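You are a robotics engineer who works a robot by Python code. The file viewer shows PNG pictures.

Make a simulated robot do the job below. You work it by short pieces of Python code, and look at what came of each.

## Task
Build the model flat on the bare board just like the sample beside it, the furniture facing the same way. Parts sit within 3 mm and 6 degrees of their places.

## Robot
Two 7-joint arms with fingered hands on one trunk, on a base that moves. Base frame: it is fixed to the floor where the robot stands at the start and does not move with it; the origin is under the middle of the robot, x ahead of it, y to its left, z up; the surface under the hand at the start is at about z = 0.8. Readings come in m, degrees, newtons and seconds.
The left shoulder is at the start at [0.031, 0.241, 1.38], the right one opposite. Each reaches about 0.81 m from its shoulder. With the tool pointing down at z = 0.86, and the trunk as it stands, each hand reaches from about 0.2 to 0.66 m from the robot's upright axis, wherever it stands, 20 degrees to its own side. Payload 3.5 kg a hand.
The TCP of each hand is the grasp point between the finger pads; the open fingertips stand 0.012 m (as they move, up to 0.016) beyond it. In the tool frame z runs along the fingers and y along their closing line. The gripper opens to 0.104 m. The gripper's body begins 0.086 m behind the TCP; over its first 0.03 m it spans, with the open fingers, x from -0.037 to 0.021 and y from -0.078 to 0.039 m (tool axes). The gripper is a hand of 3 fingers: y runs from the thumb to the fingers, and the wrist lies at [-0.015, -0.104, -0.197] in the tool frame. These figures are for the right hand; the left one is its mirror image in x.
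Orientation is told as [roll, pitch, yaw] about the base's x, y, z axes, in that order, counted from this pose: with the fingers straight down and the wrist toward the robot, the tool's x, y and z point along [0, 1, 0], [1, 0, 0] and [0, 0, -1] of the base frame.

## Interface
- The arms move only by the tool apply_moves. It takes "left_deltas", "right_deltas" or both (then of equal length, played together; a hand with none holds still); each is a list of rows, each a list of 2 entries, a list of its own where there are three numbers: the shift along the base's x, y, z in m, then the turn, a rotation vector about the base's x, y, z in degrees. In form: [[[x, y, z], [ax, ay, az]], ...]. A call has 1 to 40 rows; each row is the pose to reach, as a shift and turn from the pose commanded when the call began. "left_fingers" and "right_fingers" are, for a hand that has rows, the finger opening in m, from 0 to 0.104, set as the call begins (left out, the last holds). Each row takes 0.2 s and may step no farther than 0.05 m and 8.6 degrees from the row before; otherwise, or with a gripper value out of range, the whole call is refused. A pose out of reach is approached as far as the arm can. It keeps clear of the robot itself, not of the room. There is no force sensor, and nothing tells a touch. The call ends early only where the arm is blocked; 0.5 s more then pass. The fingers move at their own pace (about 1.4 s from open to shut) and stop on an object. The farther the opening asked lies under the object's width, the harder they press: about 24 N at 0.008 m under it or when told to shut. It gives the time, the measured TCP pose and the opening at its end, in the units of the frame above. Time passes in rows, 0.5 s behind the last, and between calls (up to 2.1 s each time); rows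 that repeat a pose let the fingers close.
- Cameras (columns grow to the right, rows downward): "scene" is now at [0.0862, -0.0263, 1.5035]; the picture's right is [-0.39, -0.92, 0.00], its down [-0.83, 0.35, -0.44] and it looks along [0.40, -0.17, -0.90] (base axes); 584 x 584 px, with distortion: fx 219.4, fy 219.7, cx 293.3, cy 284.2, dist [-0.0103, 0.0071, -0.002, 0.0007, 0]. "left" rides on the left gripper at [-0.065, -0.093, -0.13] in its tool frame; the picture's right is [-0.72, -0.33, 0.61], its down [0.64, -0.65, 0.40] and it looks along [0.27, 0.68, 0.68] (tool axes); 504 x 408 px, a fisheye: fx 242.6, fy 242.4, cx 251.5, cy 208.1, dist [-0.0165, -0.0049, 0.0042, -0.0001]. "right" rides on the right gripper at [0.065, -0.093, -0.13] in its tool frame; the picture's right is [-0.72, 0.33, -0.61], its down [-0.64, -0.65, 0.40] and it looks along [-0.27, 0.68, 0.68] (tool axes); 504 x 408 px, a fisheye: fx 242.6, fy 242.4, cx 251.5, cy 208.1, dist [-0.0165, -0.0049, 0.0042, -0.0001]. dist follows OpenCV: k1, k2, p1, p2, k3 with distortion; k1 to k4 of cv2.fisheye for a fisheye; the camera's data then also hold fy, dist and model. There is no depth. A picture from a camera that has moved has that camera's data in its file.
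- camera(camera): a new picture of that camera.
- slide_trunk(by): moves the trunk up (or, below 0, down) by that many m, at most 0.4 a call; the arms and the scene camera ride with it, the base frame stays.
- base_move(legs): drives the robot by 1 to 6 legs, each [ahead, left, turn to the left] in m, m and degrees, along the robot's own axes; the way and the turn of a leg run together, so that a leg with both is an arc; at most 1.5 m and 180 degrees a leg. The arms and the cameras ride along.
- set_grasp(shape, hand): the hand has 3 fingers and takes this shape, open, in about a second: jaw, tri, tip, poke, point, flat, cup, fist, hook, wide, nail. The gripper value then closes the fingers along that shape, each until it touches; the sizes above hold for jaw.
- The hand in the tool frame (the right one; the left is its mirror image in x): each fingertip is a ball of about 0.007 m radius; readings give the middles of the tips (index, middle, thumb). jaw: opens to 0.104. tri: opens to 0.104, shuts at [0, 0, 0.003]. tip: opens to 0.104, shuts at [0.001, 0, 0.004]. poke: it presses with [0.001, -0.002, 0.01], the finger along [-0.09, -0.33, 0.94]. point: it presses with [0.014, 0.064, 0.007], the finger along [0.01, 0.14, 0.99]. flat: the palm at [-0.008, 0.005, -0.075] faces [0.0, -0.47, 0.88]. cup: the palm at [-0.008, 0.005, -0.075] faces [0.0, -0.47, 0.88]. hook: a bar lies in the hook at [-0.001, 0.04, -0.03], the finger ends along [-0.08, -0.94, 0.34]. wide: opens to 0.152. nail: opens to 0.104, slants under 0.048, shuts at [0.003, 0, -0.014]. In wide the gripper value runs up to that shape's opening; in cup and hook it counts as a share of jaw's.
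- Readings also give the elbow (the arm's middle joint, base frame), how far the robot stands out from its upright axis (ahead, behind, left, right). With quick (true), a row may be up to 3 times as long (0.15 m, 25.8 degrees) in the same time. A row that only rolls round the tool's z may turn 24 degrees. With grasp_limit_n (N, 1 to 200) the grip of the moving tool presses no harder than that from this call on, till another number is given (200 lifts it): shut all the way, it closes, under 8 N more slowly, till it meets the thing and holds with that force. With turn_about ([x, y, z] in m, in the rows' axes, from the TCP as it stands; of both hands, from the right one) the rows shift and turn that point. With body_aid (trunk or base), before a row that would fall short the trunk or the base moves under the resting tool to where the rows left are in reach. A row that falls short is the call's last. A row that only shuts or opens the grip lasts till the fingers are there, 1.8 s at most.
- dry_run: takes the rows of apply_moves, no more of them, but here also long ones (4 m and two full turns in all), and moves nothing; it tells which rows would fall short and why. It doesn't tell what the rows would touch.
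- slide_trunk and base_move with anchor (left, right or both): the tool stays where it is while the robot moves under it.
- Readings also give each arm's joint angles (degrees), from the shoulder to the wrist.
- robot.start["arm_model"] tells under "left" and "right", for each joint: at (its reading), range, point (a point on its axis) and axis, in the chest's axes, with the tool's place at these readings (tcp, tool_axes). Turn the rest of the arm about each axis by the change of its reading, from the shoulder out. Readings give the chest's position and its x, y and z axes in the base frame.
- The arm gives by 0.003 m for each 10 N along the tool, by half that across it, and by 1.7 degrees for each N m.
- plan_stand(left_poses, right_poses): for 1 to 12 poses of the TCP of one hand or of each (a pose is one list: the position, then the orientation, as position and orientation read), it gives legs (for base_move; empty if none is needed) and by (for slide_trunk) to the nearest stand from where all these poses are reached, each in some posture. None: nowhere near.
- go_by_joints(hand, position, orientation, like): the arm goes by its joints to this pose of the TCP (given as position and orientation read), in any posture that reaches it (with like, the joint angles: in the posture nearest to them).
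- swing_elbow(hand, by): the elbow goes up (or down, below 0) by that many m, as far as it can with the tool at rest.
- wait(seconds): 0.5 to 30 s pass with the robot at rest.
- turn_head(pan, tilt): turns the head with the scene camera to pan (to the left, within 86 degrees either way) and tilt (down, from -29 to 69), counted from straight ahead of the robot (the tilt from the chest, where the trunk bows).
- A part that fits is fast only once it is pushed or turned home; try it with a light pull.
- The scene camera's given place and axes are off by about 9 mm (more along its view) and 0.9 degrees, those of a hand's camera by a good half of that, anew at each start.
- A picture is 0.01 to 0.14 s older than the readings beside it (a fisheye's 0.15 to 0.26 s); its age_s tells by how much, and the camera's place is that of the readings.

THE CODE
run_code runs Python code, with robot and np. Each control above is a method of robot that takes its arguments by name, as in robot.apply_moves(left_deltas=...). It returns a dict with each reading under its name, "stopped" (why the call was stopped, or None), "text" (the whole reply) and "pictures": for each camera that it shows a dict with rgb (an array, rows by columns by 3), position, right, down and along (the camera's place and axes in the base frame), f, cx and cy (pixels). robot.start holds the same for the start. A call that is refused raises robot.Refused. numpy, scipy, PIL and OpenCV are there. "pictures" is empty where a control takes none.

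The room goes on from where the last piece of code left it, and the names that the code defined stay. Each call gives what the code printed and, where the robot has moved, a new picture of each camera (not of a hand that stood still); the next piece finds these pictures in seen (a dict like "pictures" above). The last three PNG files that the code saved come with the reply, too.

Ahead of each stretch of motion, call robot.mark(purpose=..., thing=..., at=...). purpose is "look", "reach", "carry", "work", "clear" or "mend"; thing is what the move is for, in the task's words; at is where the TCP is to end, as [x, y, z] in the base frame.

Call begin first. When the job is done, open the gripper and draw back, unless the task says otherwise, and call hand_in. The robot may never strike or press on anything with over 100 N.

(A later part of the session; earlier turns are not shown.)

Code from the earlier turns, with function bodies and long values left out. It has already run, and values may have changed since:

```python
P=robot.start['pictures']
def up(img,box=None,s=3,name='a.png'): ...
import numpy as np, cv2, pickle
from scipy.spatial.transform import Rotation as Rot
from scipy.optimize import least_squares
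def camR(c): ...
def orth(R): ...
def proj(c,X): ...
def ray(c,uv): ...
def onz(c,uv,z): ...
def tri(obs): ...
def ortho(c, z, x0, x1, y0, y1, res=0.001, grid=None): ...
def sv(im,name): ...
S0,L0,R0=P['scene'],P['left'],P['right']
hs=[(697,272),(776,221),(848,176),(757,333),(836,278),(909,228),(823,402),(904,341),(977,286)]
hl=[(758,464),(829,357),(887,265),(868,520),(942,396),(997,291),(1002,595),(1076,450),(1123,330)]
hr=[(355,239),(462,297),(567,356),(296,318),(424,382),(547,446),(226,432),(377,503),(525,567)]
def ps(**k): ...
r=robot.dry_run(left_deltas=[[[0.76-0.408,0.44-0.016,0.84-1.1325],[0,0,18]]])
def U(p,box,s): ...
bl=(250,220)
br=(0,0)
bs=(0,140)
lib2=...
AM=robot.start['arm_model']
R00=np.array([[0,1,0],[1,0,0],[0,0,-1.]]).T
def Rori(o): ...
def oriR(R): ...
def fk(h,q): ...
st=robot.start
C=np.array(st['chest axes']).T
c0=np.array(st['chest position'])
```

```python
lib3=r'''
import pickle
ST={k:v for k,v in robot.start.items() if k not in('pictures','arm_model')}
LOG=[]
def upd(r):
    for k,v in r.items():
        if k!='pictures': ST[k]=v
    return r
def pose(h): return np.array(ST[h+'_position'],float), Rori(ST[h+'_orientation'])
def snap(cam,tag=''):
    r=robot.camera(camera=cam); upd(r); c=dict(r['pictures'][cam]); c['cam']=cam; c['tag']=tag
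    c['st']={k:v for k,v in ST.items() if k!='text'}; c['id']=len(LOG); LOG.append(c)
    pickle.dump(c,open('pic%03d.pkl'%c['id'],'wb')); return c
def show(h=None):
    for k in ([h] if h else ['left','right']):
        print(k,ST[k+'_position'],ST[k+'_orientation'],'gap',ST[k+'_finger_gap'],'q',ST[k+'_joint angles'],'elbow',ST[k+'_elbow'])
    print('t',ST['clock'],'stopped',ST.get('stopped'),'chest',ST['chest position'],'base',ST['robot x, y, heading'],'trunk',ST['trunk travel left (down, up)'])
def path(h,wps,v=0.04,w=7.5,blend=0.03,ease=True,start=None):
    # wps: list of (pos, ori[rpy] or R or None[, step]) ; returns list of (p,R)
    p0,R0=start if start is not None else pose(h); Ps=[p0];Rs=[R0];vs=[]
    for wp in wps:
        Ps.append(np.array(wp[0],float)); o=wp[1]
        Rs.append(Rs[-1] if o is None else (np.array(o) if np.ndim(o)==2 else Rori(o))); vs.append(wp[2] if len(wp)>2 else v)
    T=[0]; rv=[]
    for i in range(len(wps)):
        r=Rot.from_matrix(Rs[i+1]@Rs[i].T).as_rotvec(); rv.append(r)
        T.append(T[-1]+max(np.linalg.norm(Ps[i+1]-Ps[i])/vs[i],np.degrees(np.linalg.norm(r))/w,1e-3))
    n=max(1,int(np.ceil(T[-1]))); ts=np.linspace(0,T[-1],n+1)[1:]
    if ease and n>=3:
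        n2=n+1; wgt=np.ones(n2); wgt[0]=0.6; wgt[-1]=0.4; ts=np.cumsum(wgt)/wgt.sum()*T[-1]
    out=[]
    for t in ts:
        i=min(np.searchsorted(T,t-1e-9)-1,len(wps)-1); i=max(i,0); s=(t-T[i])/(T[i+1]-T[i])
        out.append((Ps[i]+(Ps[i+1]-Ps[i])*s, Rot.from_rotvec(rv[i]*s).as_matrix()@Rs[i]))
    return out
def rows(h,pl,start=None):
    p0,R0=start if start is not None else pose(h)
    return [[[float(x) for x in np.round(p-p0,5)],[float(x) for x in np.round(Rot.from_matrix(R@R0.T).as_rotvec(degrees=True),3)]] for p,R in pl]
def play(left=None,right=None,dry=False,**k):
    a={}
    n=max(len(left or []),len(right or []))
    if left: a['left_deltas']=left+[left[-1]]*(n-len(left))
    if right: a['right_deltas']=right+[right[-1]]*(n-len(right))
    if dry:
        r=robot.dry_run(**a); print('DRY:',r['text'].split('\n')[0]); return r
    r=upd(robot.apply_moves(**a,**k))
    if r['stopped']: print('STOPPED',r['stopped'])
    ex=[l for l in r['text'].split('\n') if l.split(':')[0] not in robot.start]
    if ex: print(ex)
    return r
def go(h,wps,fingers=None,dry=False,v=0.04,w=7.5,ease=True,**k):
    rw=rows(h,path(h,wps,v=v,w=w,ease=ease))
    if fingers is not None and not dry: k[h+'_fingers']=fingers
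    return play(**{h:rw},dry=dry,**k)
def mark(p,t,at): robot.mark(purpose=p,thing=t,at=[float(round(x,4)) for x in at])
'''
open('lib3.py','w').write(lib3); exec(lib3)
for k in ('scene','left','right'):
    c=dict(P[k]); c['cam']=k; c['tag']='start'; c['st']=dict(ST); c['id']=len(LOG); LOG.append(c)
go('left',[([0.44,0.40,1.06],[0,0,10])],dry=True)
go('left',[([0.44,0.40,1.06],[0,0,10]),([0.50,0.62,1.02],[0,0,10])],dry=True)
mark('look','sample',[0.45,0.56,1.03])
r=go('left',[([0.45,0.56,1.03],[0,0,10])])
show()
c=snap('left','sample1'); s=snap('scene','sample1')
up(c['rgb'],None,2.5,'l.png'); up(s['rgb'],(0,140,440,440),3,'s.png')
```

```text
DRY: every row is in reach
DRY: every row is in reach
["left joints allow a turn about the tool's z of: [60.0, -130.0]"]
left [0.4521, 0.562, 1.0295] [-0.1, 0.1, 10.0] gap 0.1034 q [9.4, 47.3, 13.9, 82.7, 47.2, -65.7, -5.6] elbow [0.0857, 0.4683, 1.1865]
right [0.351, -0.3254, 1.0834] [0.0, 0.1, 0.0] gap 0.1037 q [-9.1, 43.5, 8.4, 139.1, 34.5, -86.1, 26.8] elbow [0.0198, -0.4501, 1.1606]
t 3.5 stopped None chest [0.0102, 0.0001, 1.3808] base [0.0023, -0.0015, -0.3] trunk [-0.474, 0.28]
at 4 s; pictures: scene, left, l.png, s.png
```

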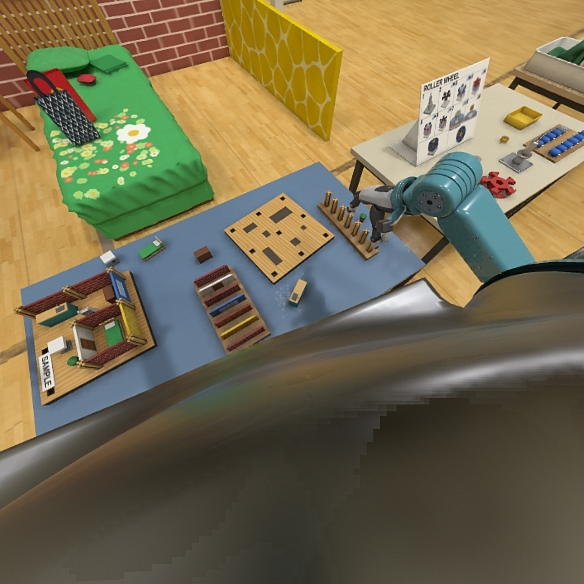

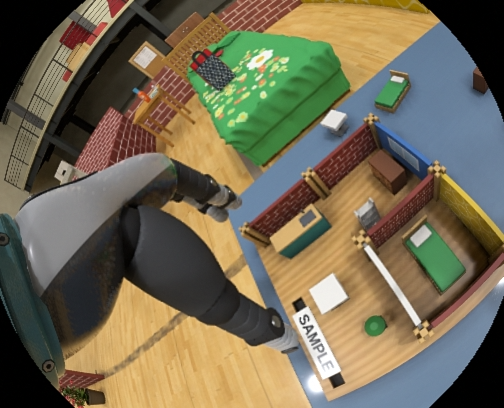

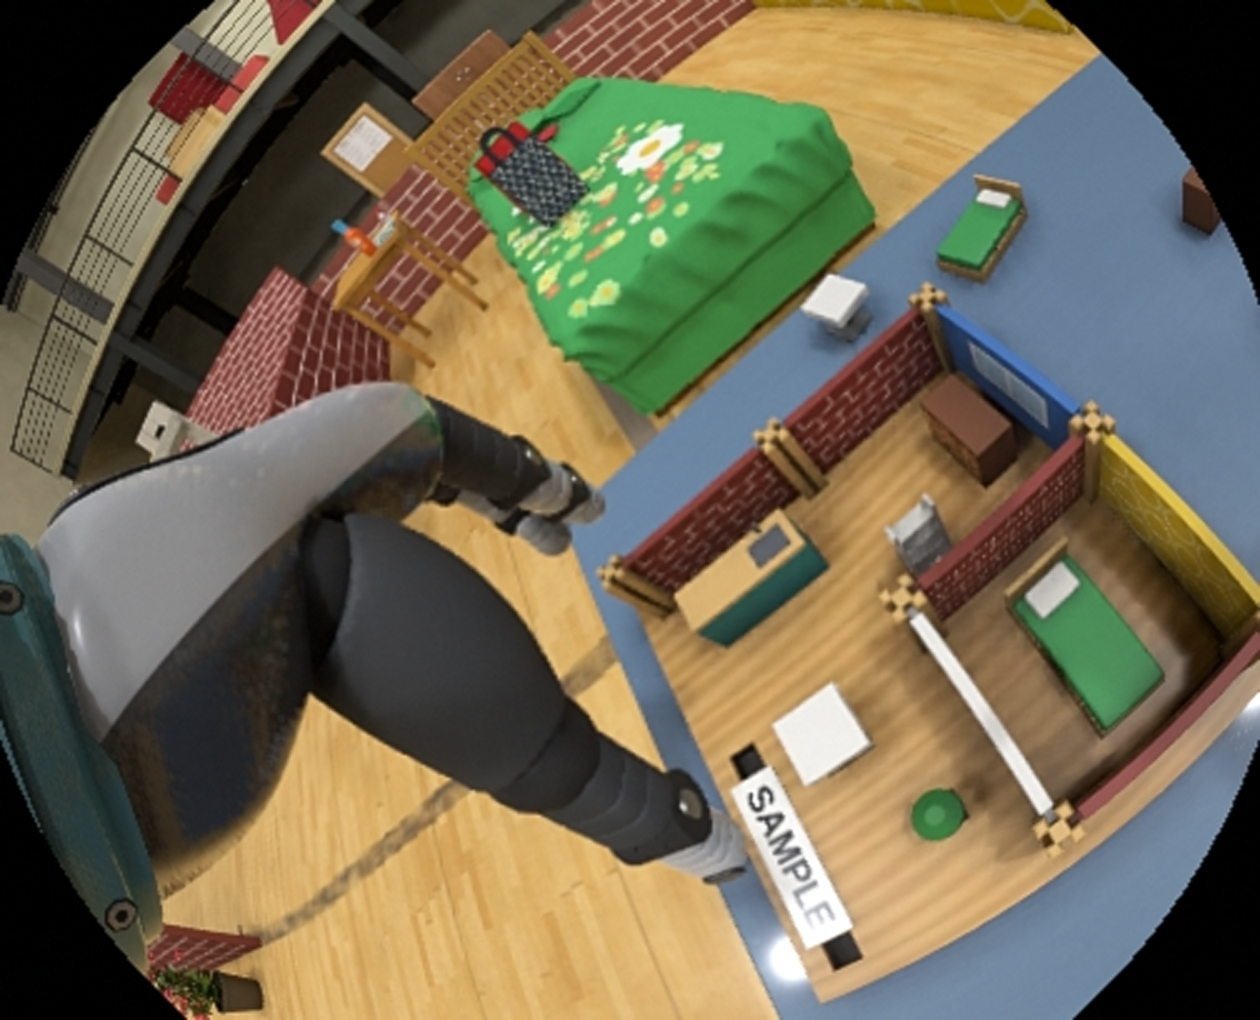

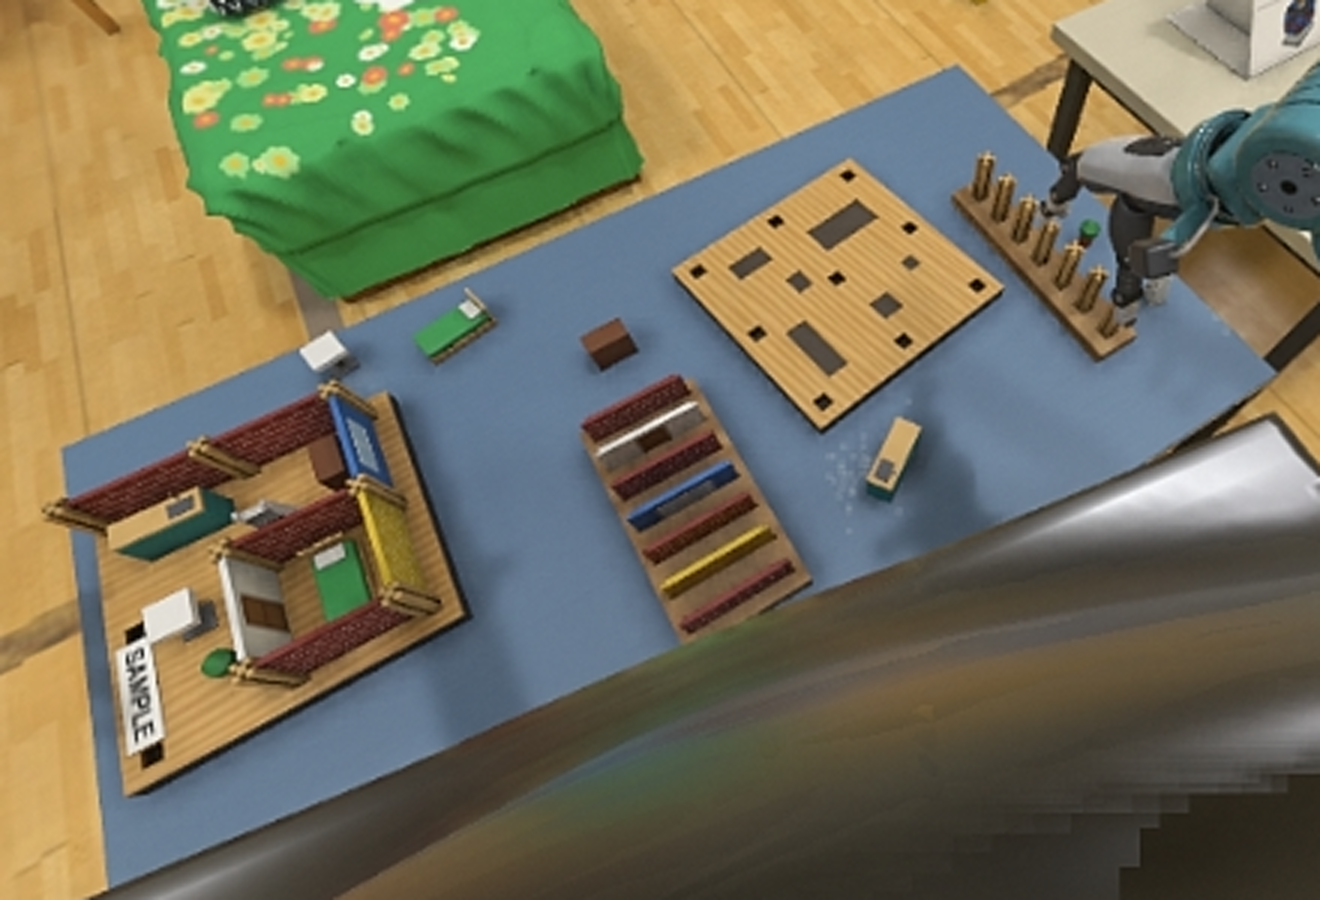

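```python
print(r['text'])
c=LOG[3]
def virt(c,target,up_=(1,0,0),fov=30,n=900):
    # virtual pinhole view from camera position looking at target
    z=np.array(target,float)-c['position']; z/=np.linalg.norm(z)
    x=np.cross(z,up_); x/=np.linalg.norm(x); y=np.cross(z,x)
    f=n/2/np.tan(np.radians(fov/2)); u,v=np.meshgrid(np.arange(n)-(n-1)/2,np.arange(n)-(n-1)/2)
    D=z+u[...,None]/f*x+v[...,None]/f*y
    uv=proj(c,c['position']+D.reshape(-1,3)).astype(np.float32)
    im=cv2.remap(c['rgb'],uv[:,0].reshape(n,n),uv[:,1].reshape(n,n),cv2.INTER_LANCZOS4)
    vc=dict(position=c['position'],right=x,down=y,along=z,f=f,fy=f,cx=(n-1)/2,cy=(n-1)/2,dist=np.zeros(5),model='radial',rgb=im)
    return vc
def gam(im,g=0.7): return (255*(im/255.)**g).astype(np.uint8)
sv(gam(virt(c,[0.6,0.45,0.82],fov=36,n=1100)['rgb']),'a.png')
sv(gam(virt(c,[0.5,0.52,0.82],fov=70,n=1100)['rgb']),'b.png')
sv(gam(virt(c,[0.72,0.33,0.82],fov=30,n=1000)['rgb']),'c.png')
```

```text
clock: 3.5
left_position: [0.4521, 0.562, 1.0295]
left_orientation: [-0.1, 0.1, 10.0]
left_finger_gap: 0.1034
left_shape: jaw
left_fingertips: [[-0.0058, 0.0583, 0.0028], [0.0109, 0.0583, 0.0038], [0.0003, -0.0598, 0.0017]]
left_joint angles: [9.4, 47.3, 13.9, 82.7, 47.2, -65.7, -5.6]
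left_elbow: [0.0857, 0.4683, 1.1865]
right_position: [0.351, -0.3254, 1.0834]
right_orientation: [0.0, 0.1, 0.0]
right_finger_gap: 0.1037
right_shape: jaw
right_fingertips: [[0.0053, 0.0582, 0.0031], [-0.0107, 0.0588, 0.0032], [-0.0001, -0.0587, 0.0021]]
right_joint angles: [-9.1, 43.5, 8.4, 139.1, 34.5, -86.1, 26.8]
right_elbow: [0.0198, -0.4501, 1.1606]
left joints allow a turn about the tool's z of: [60.0, -130.0]
trunk travel left (down, up): [-0.474, 0.28]
robot x, y, heading: [0.0023, -0.0015, -0.3]
stands out: [0.526, 0.24, 0.608, 0.527]
chest position: [0.0102, 0.0001, 1.3808]
chest axes: [[0.9995, 0.0, -0.0303], [0.0, 1.0, 0.0001], [0.0303, -0.0001, 0.9995]]
head pan, tilt: [-23.0, 64.1]
at 4 s; pictures: a.png, b.png, c.png
```

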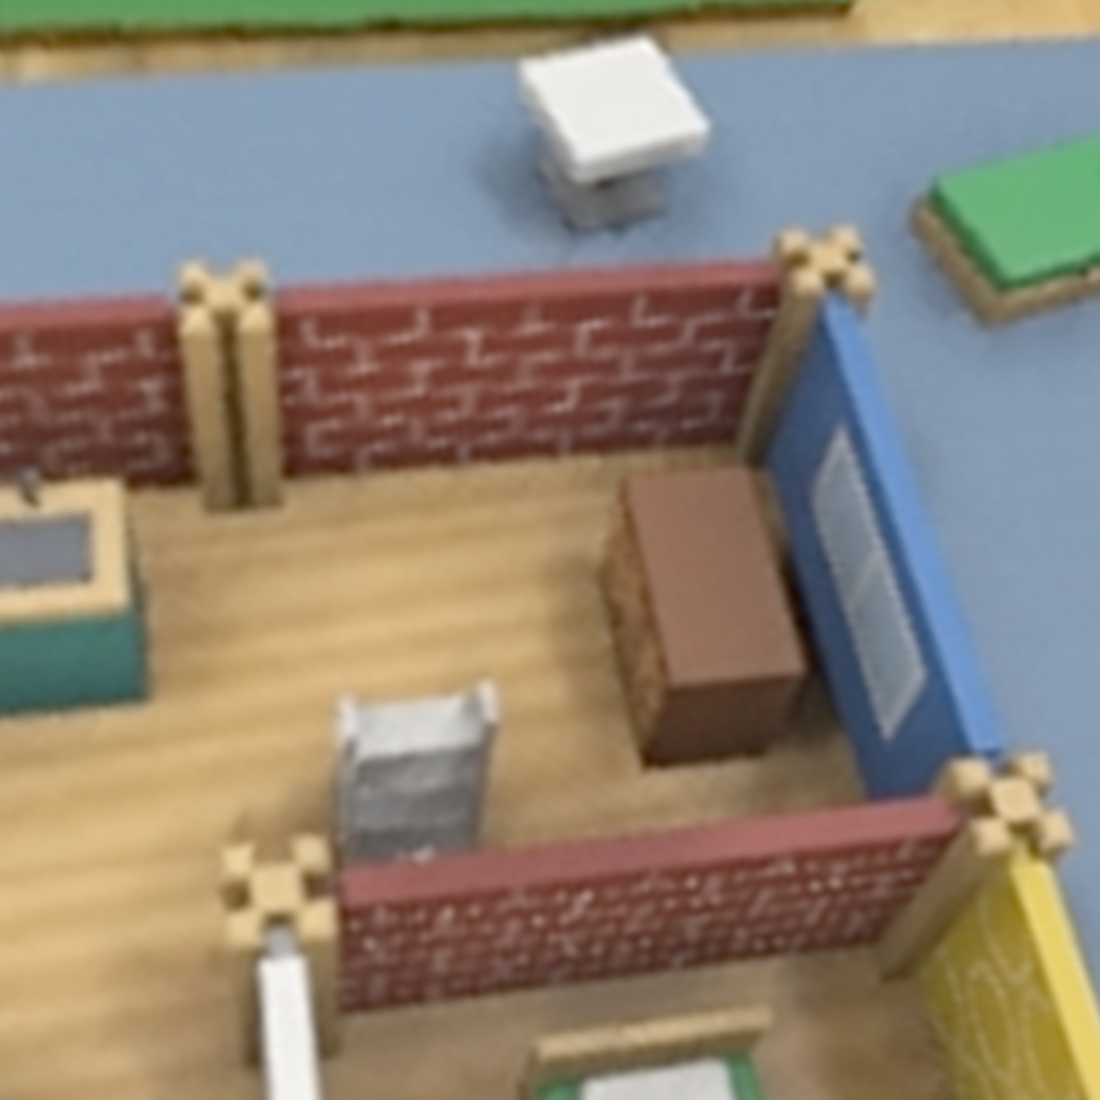

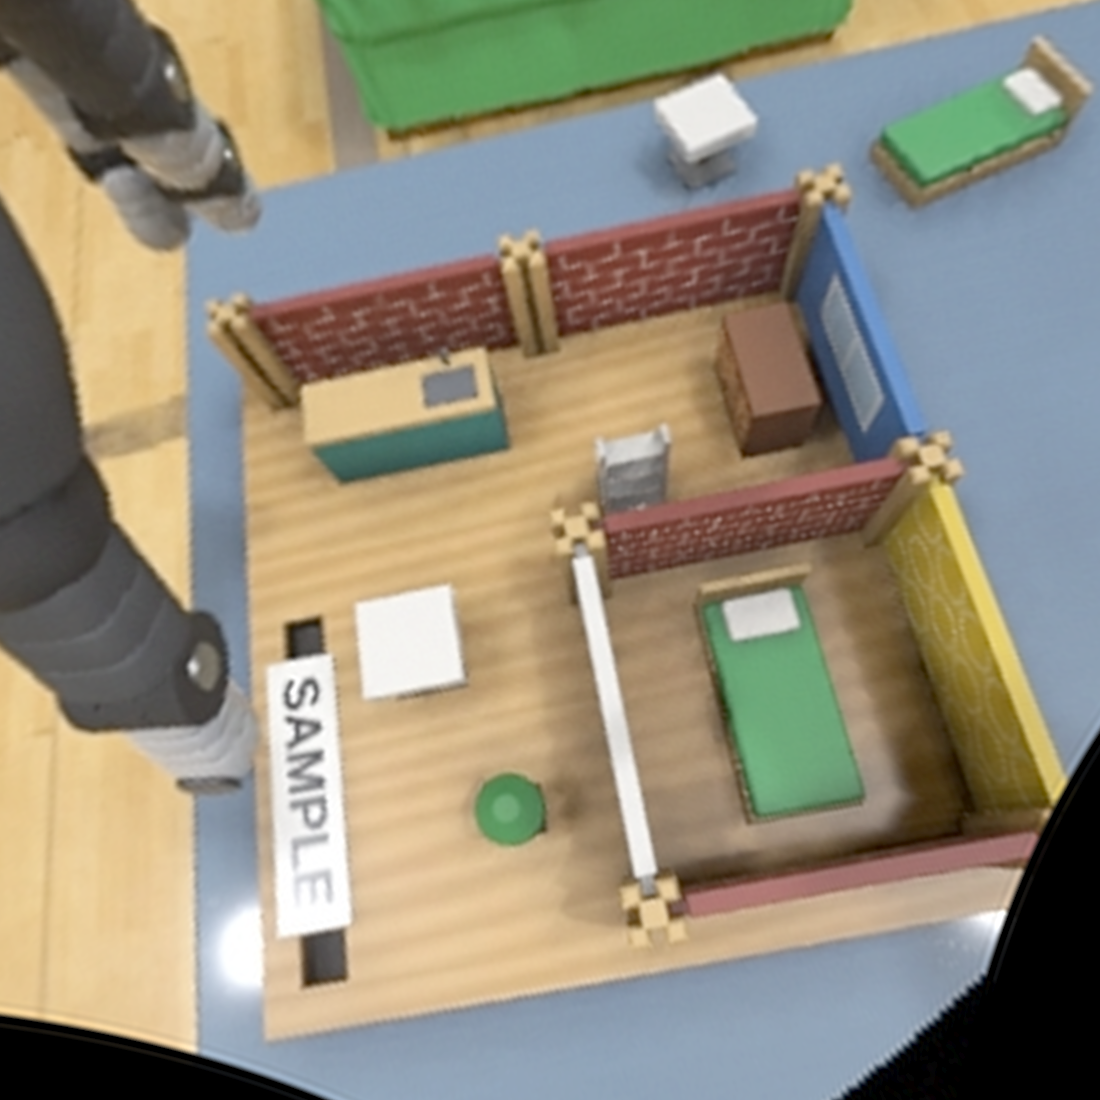

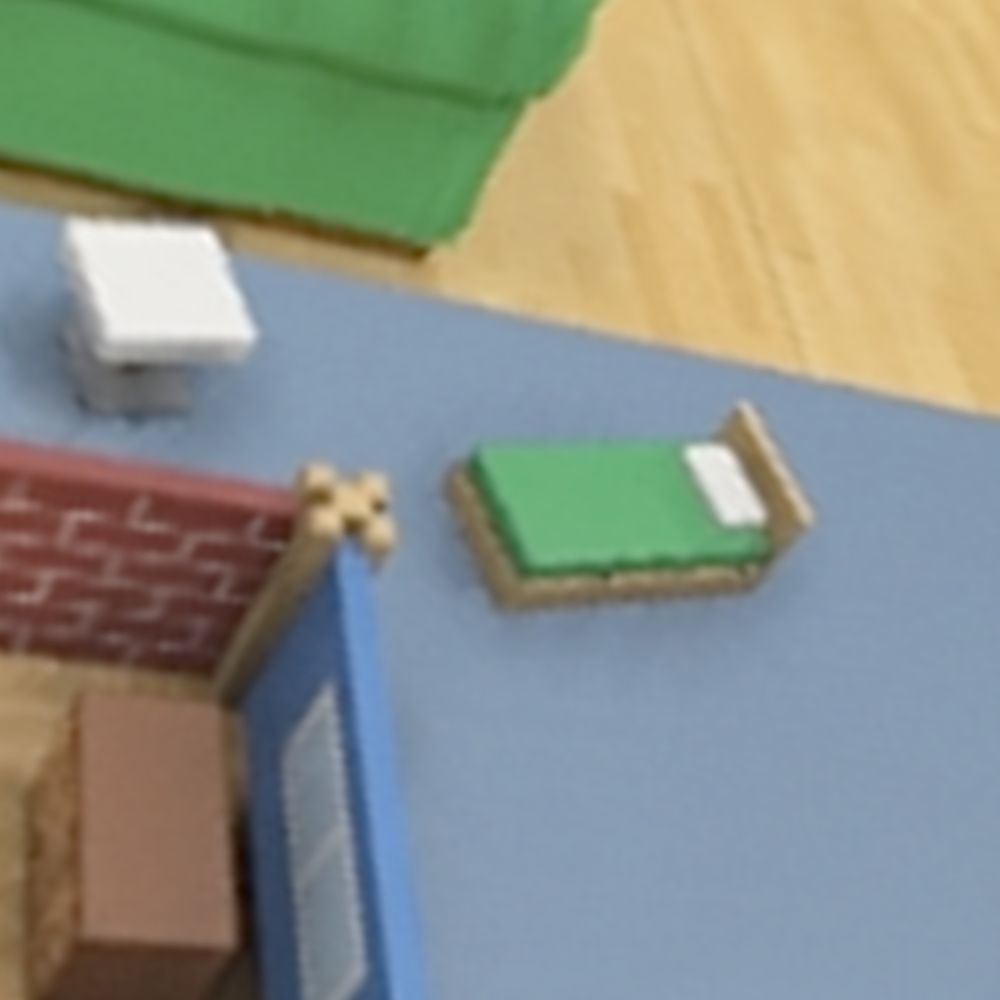

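```python
mark('reach','white table',[0.452,0.562,1.03])
r=upd(robot.slide_trunk(by=-0.2,anchor='left')); print(r['text'])
c=snap('right','low1'); s=snap('scene','low1'); l=snap('left','low1')
up(c['rgb'],None,2.5,'r.png'); up(s['rgb'],None,2,'s.png')
```

```text
clock: 7.2
left_position: [0.4516, 0.5606, 1.0294]
left_orientation: [0.0, 0.0, 10.1]
left_finger_gap: 0.1034
left_shape: jaw
left_fingertips: [[-0.0058, 0.0583, 0.0028], [0.0109, 0.0583, 0.0038], [0.0003, -0.0598, 0.0017]]
left_joint angles: [19.2, 64.6, 25.9, 98.9, 61.1, -90.9, 5.2]
left_elbow: [0.1182, 0.5176, 1.0668]
right_position: [0.3531, -0.3247, 0.8704]
right_orientation: [0.1, 2.3, 0.2]
right_finger_gap: 0.1037
right_shape: jaw
right_fingertips: [[0.0053, 0.0582, 0.0031], [-0.0107, 0.0588, 0.0032], [-0.0001, -0.0587, 0.0021]]
right_joint angles: [-13.1, 45.5, 13.2, 144.0, 35.5, -83.7, 29.1]
right_elbow: [0.0244, -0.4613, 0.977]
trunk travel left (down, up): [-0.274, 0.48]
robot x, y, heading: [0.0023, -0.0015, -0.3]
stands out: [0.526, 0.24, 0.609, 0.537]
chest position: [0.0539, 0.0003, 1.1814]
chest axes: [[0.9888, 0.0, -0.149], [0.0, 1.0, 0.0], [0.149, 0.0, 0.9888]]
head pan, tilt: [-23.0, 64.1]
at 7 s; pictures: scene, right, r.png, s.png
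```

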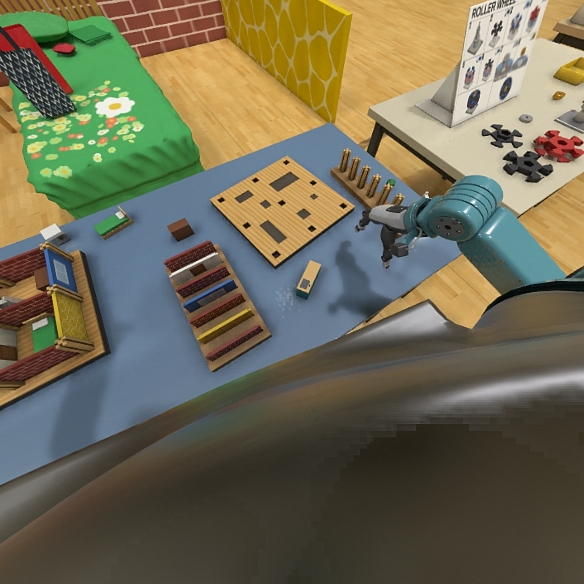

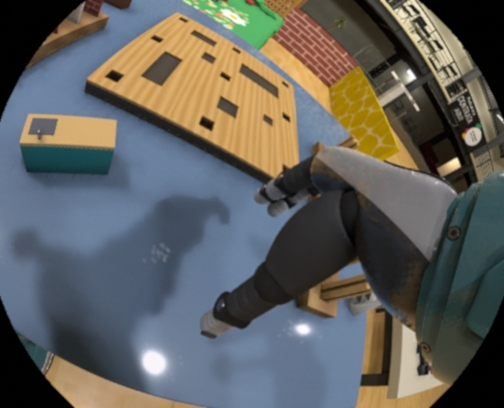

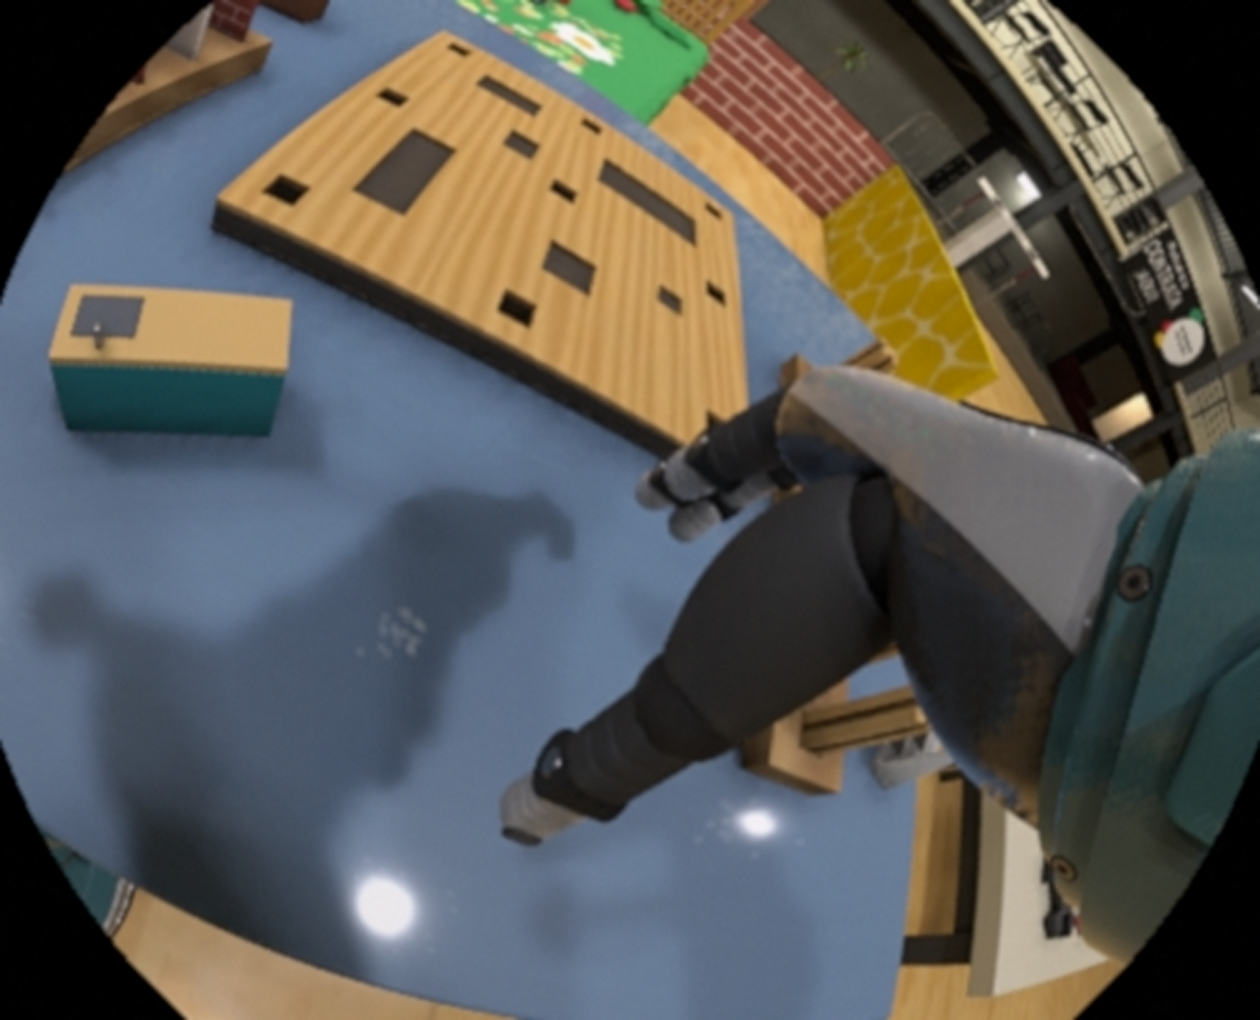

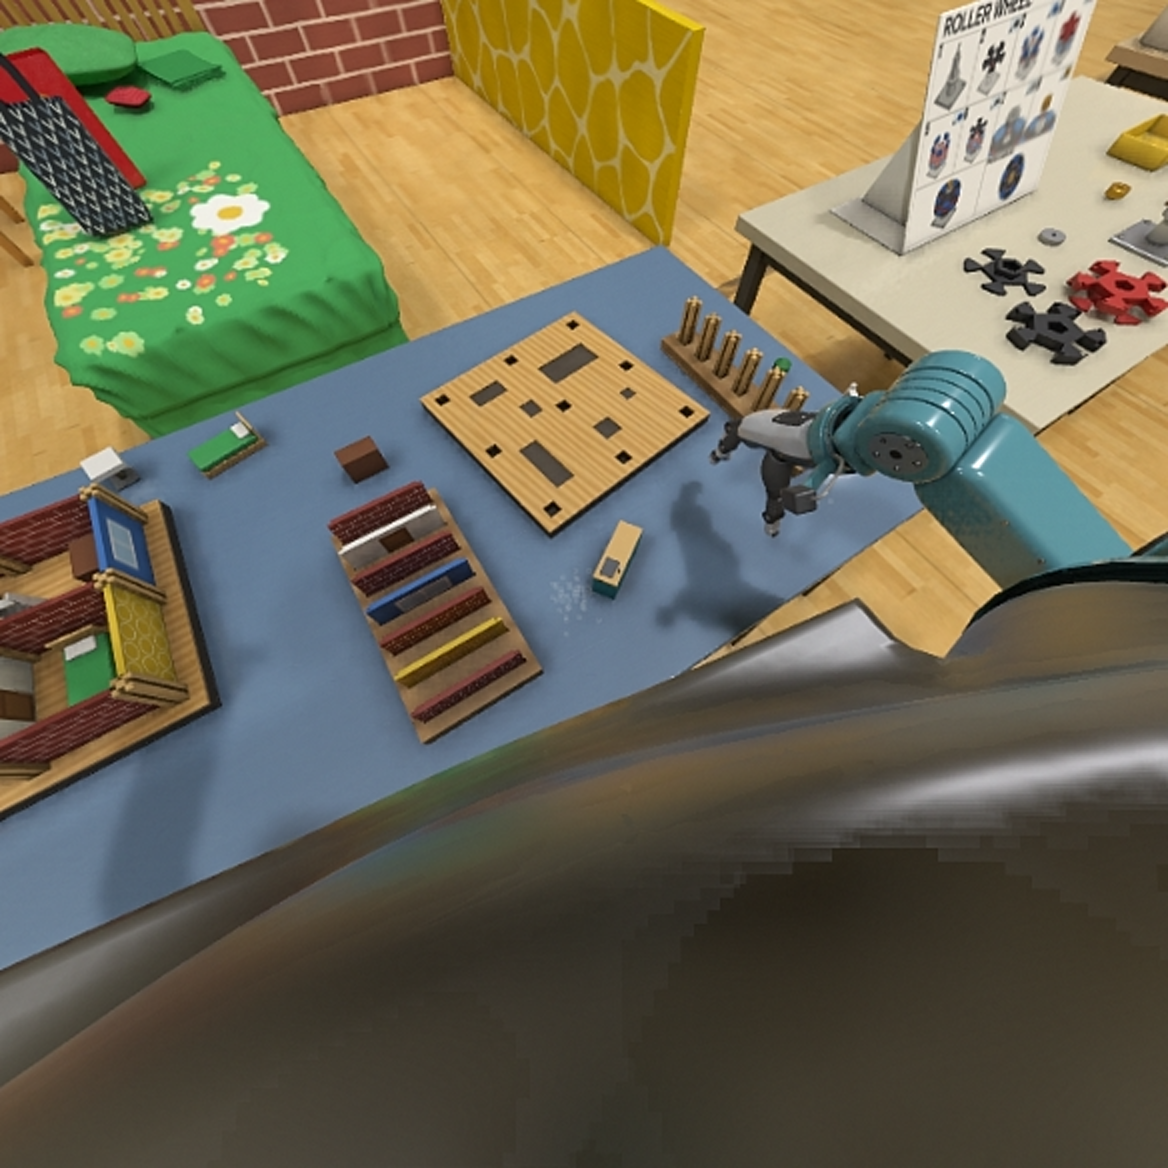

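```python
for c in LOG:
    if c['cam']!='scene':
        p=np.array(c['st'][c['cam']+'_position']);R=Rori(c['st'][c['cam']+'_orientation'])
        print(c['id'],c['cam'],c['tag'],(R.T@(c['position']-p)).round(4),(R.T@c['along']).round(4),(R.T@c['right']).round(4),c['age_s'])
def Rz(a):
    a=np.radians(a); return np.array([[np.cos(a),-np.sin(a),0],[np.sin(a),np.cos(a),0],[0,0,1]])
def orthoF(c,o,yaw,u0,u1,v0,v1,res=0.0004,dz=0,grid=None):
    R=Rz(yaw); c2=dict(c); c2['position']=R.T@(c['position']-np.array(o))
    for k in('right','down','along'): c2[k]=R.T@c[k]
    return ortho(c2,dz,u0,u1,v0,v1,res,grid)
sv(orthoF(LOG[2],[0.6215,-0.189,0.815],18.7,-.18,.18,-.18,.18,0.0004,grid=0.02),'a.png')
sv(orthoF(LOG[1],[0.6215,-0.189,0.815],18.7,-.18,.18,-.18,.18,0.0004,grid=0.02),'b.png')
```

```text
1 left start [-0.0643 -0.092  -0.1298] [0.2697 0.6833 0.6786] [-0.718  -0.3269  0.6145] 0.175
2 right start [ 0.0633 -0.0924 -0.131 ] [-0.2682  0.6845  0.6779] [-0.7189  0.3263 -0.6139] 0.205
3 left sample1 [-0.0666 -0.0947 -0.128 ] [0.2705 0.6845 0.677 ] [-0.7173 -0.3256  0.6159] 0.169
5 right low1 [ 0.0633 -0.0917 -0.1287] [-0.2711  0.6817  0.6795] [-0.7213  0.3236 -0.6123] 0.219
7 left low1 [-0.0648 -0.0937 -0.1288] [0.2687 0.6841 0.678 ] [-0.7167 -0.3283  0.6152] 0.189
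at 7 s; pictures: a.png, b.png
```

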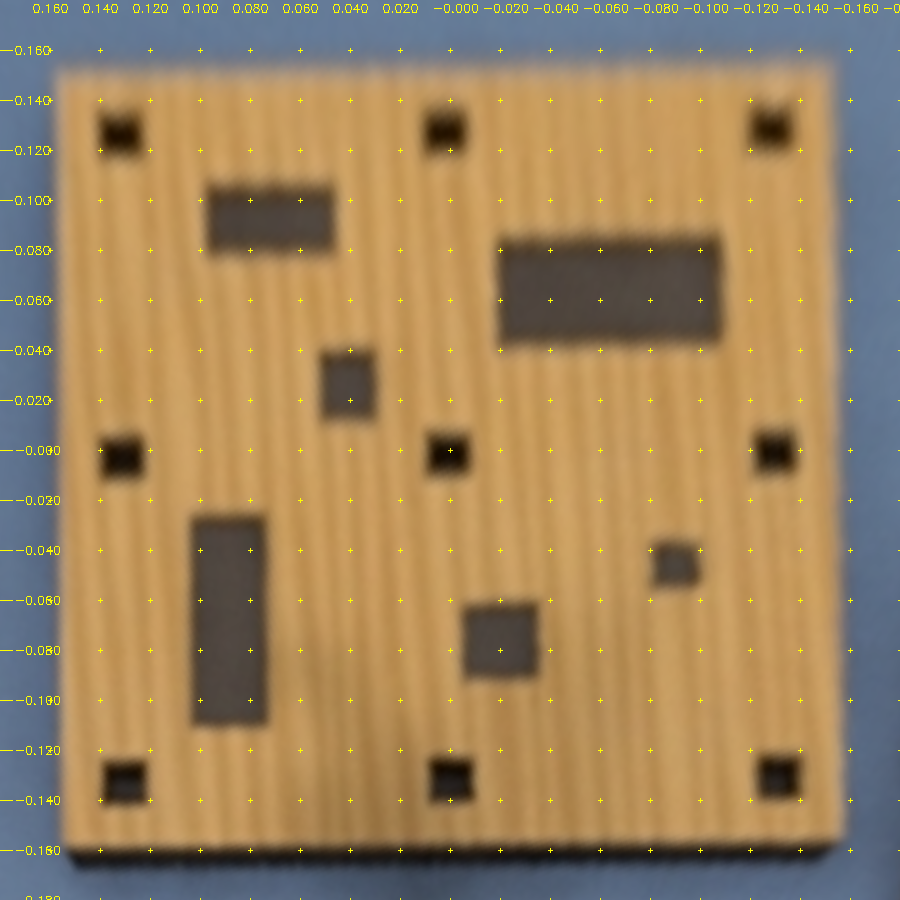

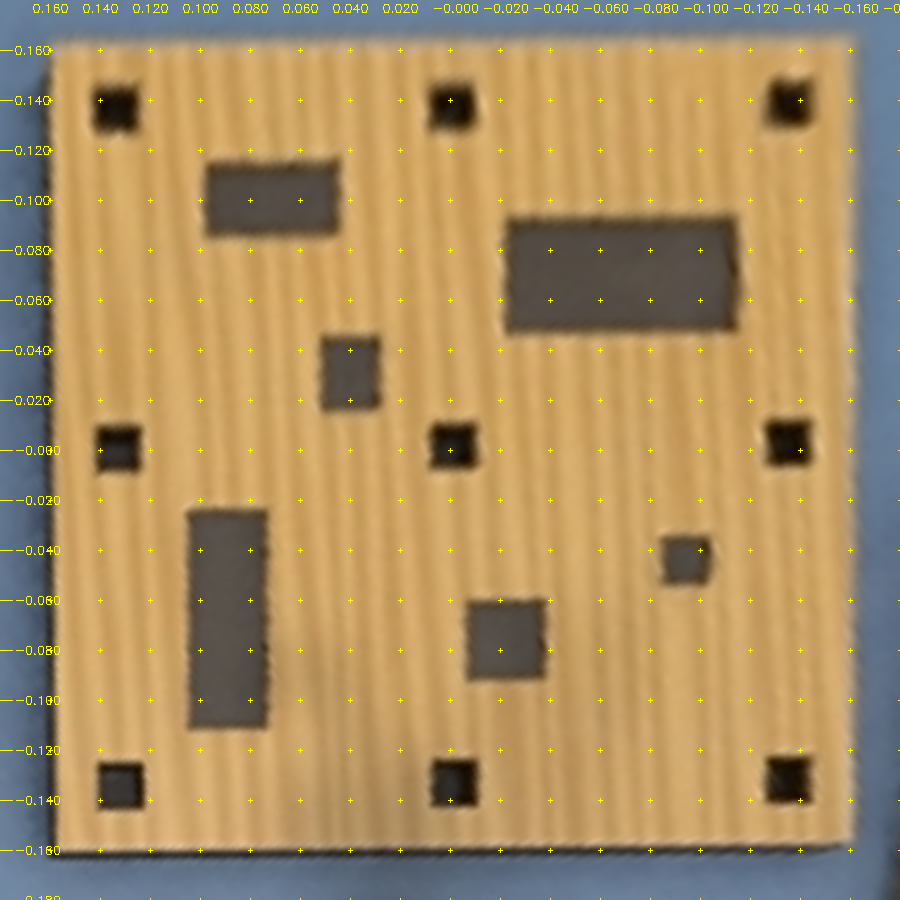

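```python
lib4=r'''
from scipy.ndimage import map_coordinates, gaussian_filter1d
MOUNT={'left':np.zeros(6),'right':np.zeros(6),'scene':np.zeros(6)}
def adj(c,d):
    R=orth(camR(c)); c2=dict(c); c2['position']=c['position']+R@d[:3]; R2=R@Rot.from_rotvec(d[3:]).as_matrix()
    c2['right'],c2['down'],c2['along']=R2.T; return c2
PD={}
def cc(c,pd=True):
    if isinstance(c,int): c=LOG[c]
    return adj(c,MOUNT[c['cam']]+(PD.get(c['id'],0) if pd else 0))
def samp(c,uv):
    im=c['rgb'].astype(np.float32)
    return np.stack([map_coordinates(im[...,k],[uv[...,1],uv[...,0]],order=3,mode='nearest') for k in range(3)],-1)
_SPL={}
def samp(c,uv):
    from scipy.ndimage import spline_filter
    key=c['id']
    if key not in _SPL: _SPL[key]=[spline_filter(c['rgb'][...,k].astype(np.float64),3,mode='nearest') for k in range(3)]
    return np.stack([map_coordinates(_SPL[key][k],[uv[...,1],uv[...,0]],order=3,mode='nearest',prefilter=False) for k in range(3)],-1)
def edge_meas(c,A,B,srch=2.5,trim=1.5,step=2.0,ming=6,cdir=None,mask=None):
    # returns measured pixel points along the projected segment A-B; cdir: colour change (left normal direction) expected
    e=proj(c,[A,B]); L=np.linalg.norm(e[1]-e[0])
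    if L<2*trim+0.5: 
        if L<2.5: return np.zeros((0,2))
        ts=np.array([0.5])
    else:
        n=max(1,int((L-2*trim)/step)+1); ts=np.linspace(trim/L,1-trim/L,n) if n>1 else np.array([0.5])
    X=A+(B-A)*ts[:,None]; p=proj(c,X); t=proj(c,X+(B-A)*1e-3)-p; t/=np.linalg.norm(t,axis=1)[:,None]
    nr=np.stack([-t[:,1],t[:,0]],1); ds=np.arange(-srch-1.5,srch+1.51,0.25)
    H,W=c['rgb'].shape[:2]
    ok=(p[:,0]>4)&(p[:,0]<W-5)&(p[:,1]>4)&(p[:,1]<H-5)
    if c['model']=='fisheye': ok&=np.hypot(p[:,0]-c['cx'],p[:,1]-c['cy'])<252
    if mask is not None: ok&=mask[np.clip(p[:,1].round().astype(int),0,H-1),np.clip(p[:,0].round().astype(int),0,W-1)]==0
    if not ok.any(): return np.zeros((0,2))
    p=p[ok];t=t[ok];nr=nr[ok]
    V=sum(samp(c,p[:,None]+nr[:,None]*ds[None,:,None]+t[:,None]*o) for o in(-0.6,0,0.6))/3
    G=gaussian_filter1d(V,2.0,axis=1,order=1,mode='nearest')*4
    g=np.linalg.norm(G,axis=2) if cdir is None else G@(np.array(cdir)/np.linalg.norm(cdir))
    out=[]; ins=np.where(np.abs(ds)<=srch+1e-6)[0]
    for i in range(len(p)):
        j=ins[np.argmax(g[i,ins])]
        if g[i,j]<ming or g[i,j-1]>g[i,j] or g[i,j+1]>g[i,j]: continue
        d=ds[j]+0.25*0.5*(g[i,j-1]-g[i,j+1])/(g[i,j-1]-2*g[i,j]+g[i,j+1]-1e-9)
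        out.append(p[i]+nr[i]*d)
    return np.array(out).reshape(-1,2)
def camrays(c,uv):
    c0=dict(c); c0['right'],c0['down'],c0['along']=np.eye(3); return ray(c0,uv)
def edge_res(c,A,B,rays):
    R=orth(camR(c)); n=np.cross(A-c['position'],B-c['position']); n=n/np.linalg.norm(n,axis=-1,keepdims=True)
    return np.sum((rays@R.T)*n,-1)*c['f']
def rect(cu,cv,su,sv_,z=0):
    q=np.array([[cu-su/2,cv-sv_/2,z],[cu+su/2,cv-sv_/2,z],[cu+su/2,cv+sv_/2,z],[cu-su/2,cv+sv_/2,z]])
    return [(q[i],q[(i+1)%4]) for i in range(4)]
PATCH=['cabinet','bed','shelf','counter','table','plant']
def board_segs(b):
    # b: x,y,z,yaw,pitch,hole,half, 6x(cu,cv,su,sv)
    S=[]
    for i in(-1,0,1):
        for j in(-1,0,1): S+=rect(i*b[4],j*b[4],b[5],b[5])
    for k in range(6): S+=rect(*b[7+4*k:11+4*k])
    S+=rect(0,0,2*b[6],2*b[6])
    return np.array(S)@Rz(b[3]).T+b[:3]
def draw(c,segs,s=4,box=None,col=(255,0,0),im=None,pts=None):
    if box is None:
        q=proj(c,np.array(segs).reshape(-1,3)); H,W=c['rgb'].shape[:2]
        box=[int(max(0,q[:,0].min()-12)),int(max(0,q[:,1].min()-12)),int(min(W,q[:,0].max()+12)),int(min(H,q[:,1].max()+12))]
    if s is None or s<=0: s=min(1200/(box[2]-box[0]),1000/(box[3]-box[1]))
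    if im is None: im=np.ascontiguousarray(cv2.resize(c['rgb'][box[1]:box[3],box[0]:box[2]],None,fx=s,fy=s,interpolation=cv2.INTER_CUBIC))
    for A,B in segs:
        q=(proj(c,A+(B-A)*np.linspace(0,1,8)[:,None])-box[:2]+.5)*s-.5
        cv2.polylines(im,[(q*16).round().astype(np.int32)],False,col,1,cv2.LINE_AA,4)
    if pts is not None:
        for q in (np.array(pts)-box[:2]+.5)*s-.5: cv2.circle(im,tuple((q*16).round().astype(int)),24,(0,255,255),-1,cv2.LINE_AA,4)
    return im
def snap_pose(c,pts3,pts2):
    f=lambda d:np.r_[(proj(adj(c,d),pts3)-pts2).ravel(),d[:3]/0.01,d[3:]/0.02]
    return least_squares(f,np.zeros(6)).x
'''
open('lib4.py','w').write(lib4); exec(lib4)
BD=np.array([0.6215,-0.189,0.815,18.3,0.1315,0.018,0.158, 0.096,0.0715,0.029,0.052, 0.067,-0.0655,0.044,0.09, 0.028,0.040,0.029,0.023, -0.068,0.0885,0.086,0.031, -0.076,-0.0215,0.031,0.031, -0.045,-0.092,0.019,0.019])
def holes(b): return np.array([[i*b[4],j*b[4],0] for i in(1,0,-1) for j in(1,0,-1)])@Rz(b[3]).T+b[:3]
obs={0:[U(a,bs,3) for a in hs],1:[U(a,(0,0),2.5) for a in hl],2:[U(a,(0,0),2.5) for a in hr],
 5:[U(a,(0,0),2.5) for a in [(458,48),(591,125),(714,208),(392,96),(563,190),(716,292),(286,189),(517,307)]],
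 6:[U(a,(0,0),2) for a in [(443,400),(511,360),(572,324),(493,450),(564,405),(626,365),(552,509),(624,457),(686,411)]]}
for i,o in obs.items():
    o=np.array(o); PD[i]=snap_pose(LOG[i],holes(BD)[:len(o)],o); print(i,PD[i].round(4),np.abs(proj(cc(i),holes(BD)[:len(o)])-o).max())
sv(draw(cc(5),board_segs(BD),0),'a.png'); sv(draw(cc(1),board_segs(BD),0),'b.png'); sv(draw(cc(6),board_segs(BD),0),'c.png')
```

```text
0 [-0.0015  0.0033 -0.0053 -0.0021  0.0002  0.0028] 0.3267549750731291
1 [-0.0007 -0.0023  0.0112  0.003   0.0102  0.012 ] 0.4252208940033597
2 [-0.0016 -0.0003 -0.0039 -0.005   0.0038  0.0137] 0.38710115100298026
5 [-0.0021  0.0004 -0.0039 -0.0047  0.0041  0.0152] 0.4633328335370095
6 [-0.0033  0.0027 -0.0066 -0.0035  0.0005  0.0035] 0.49962490278352334
at 7 s; pictures: a.png, b.png, c.png
```

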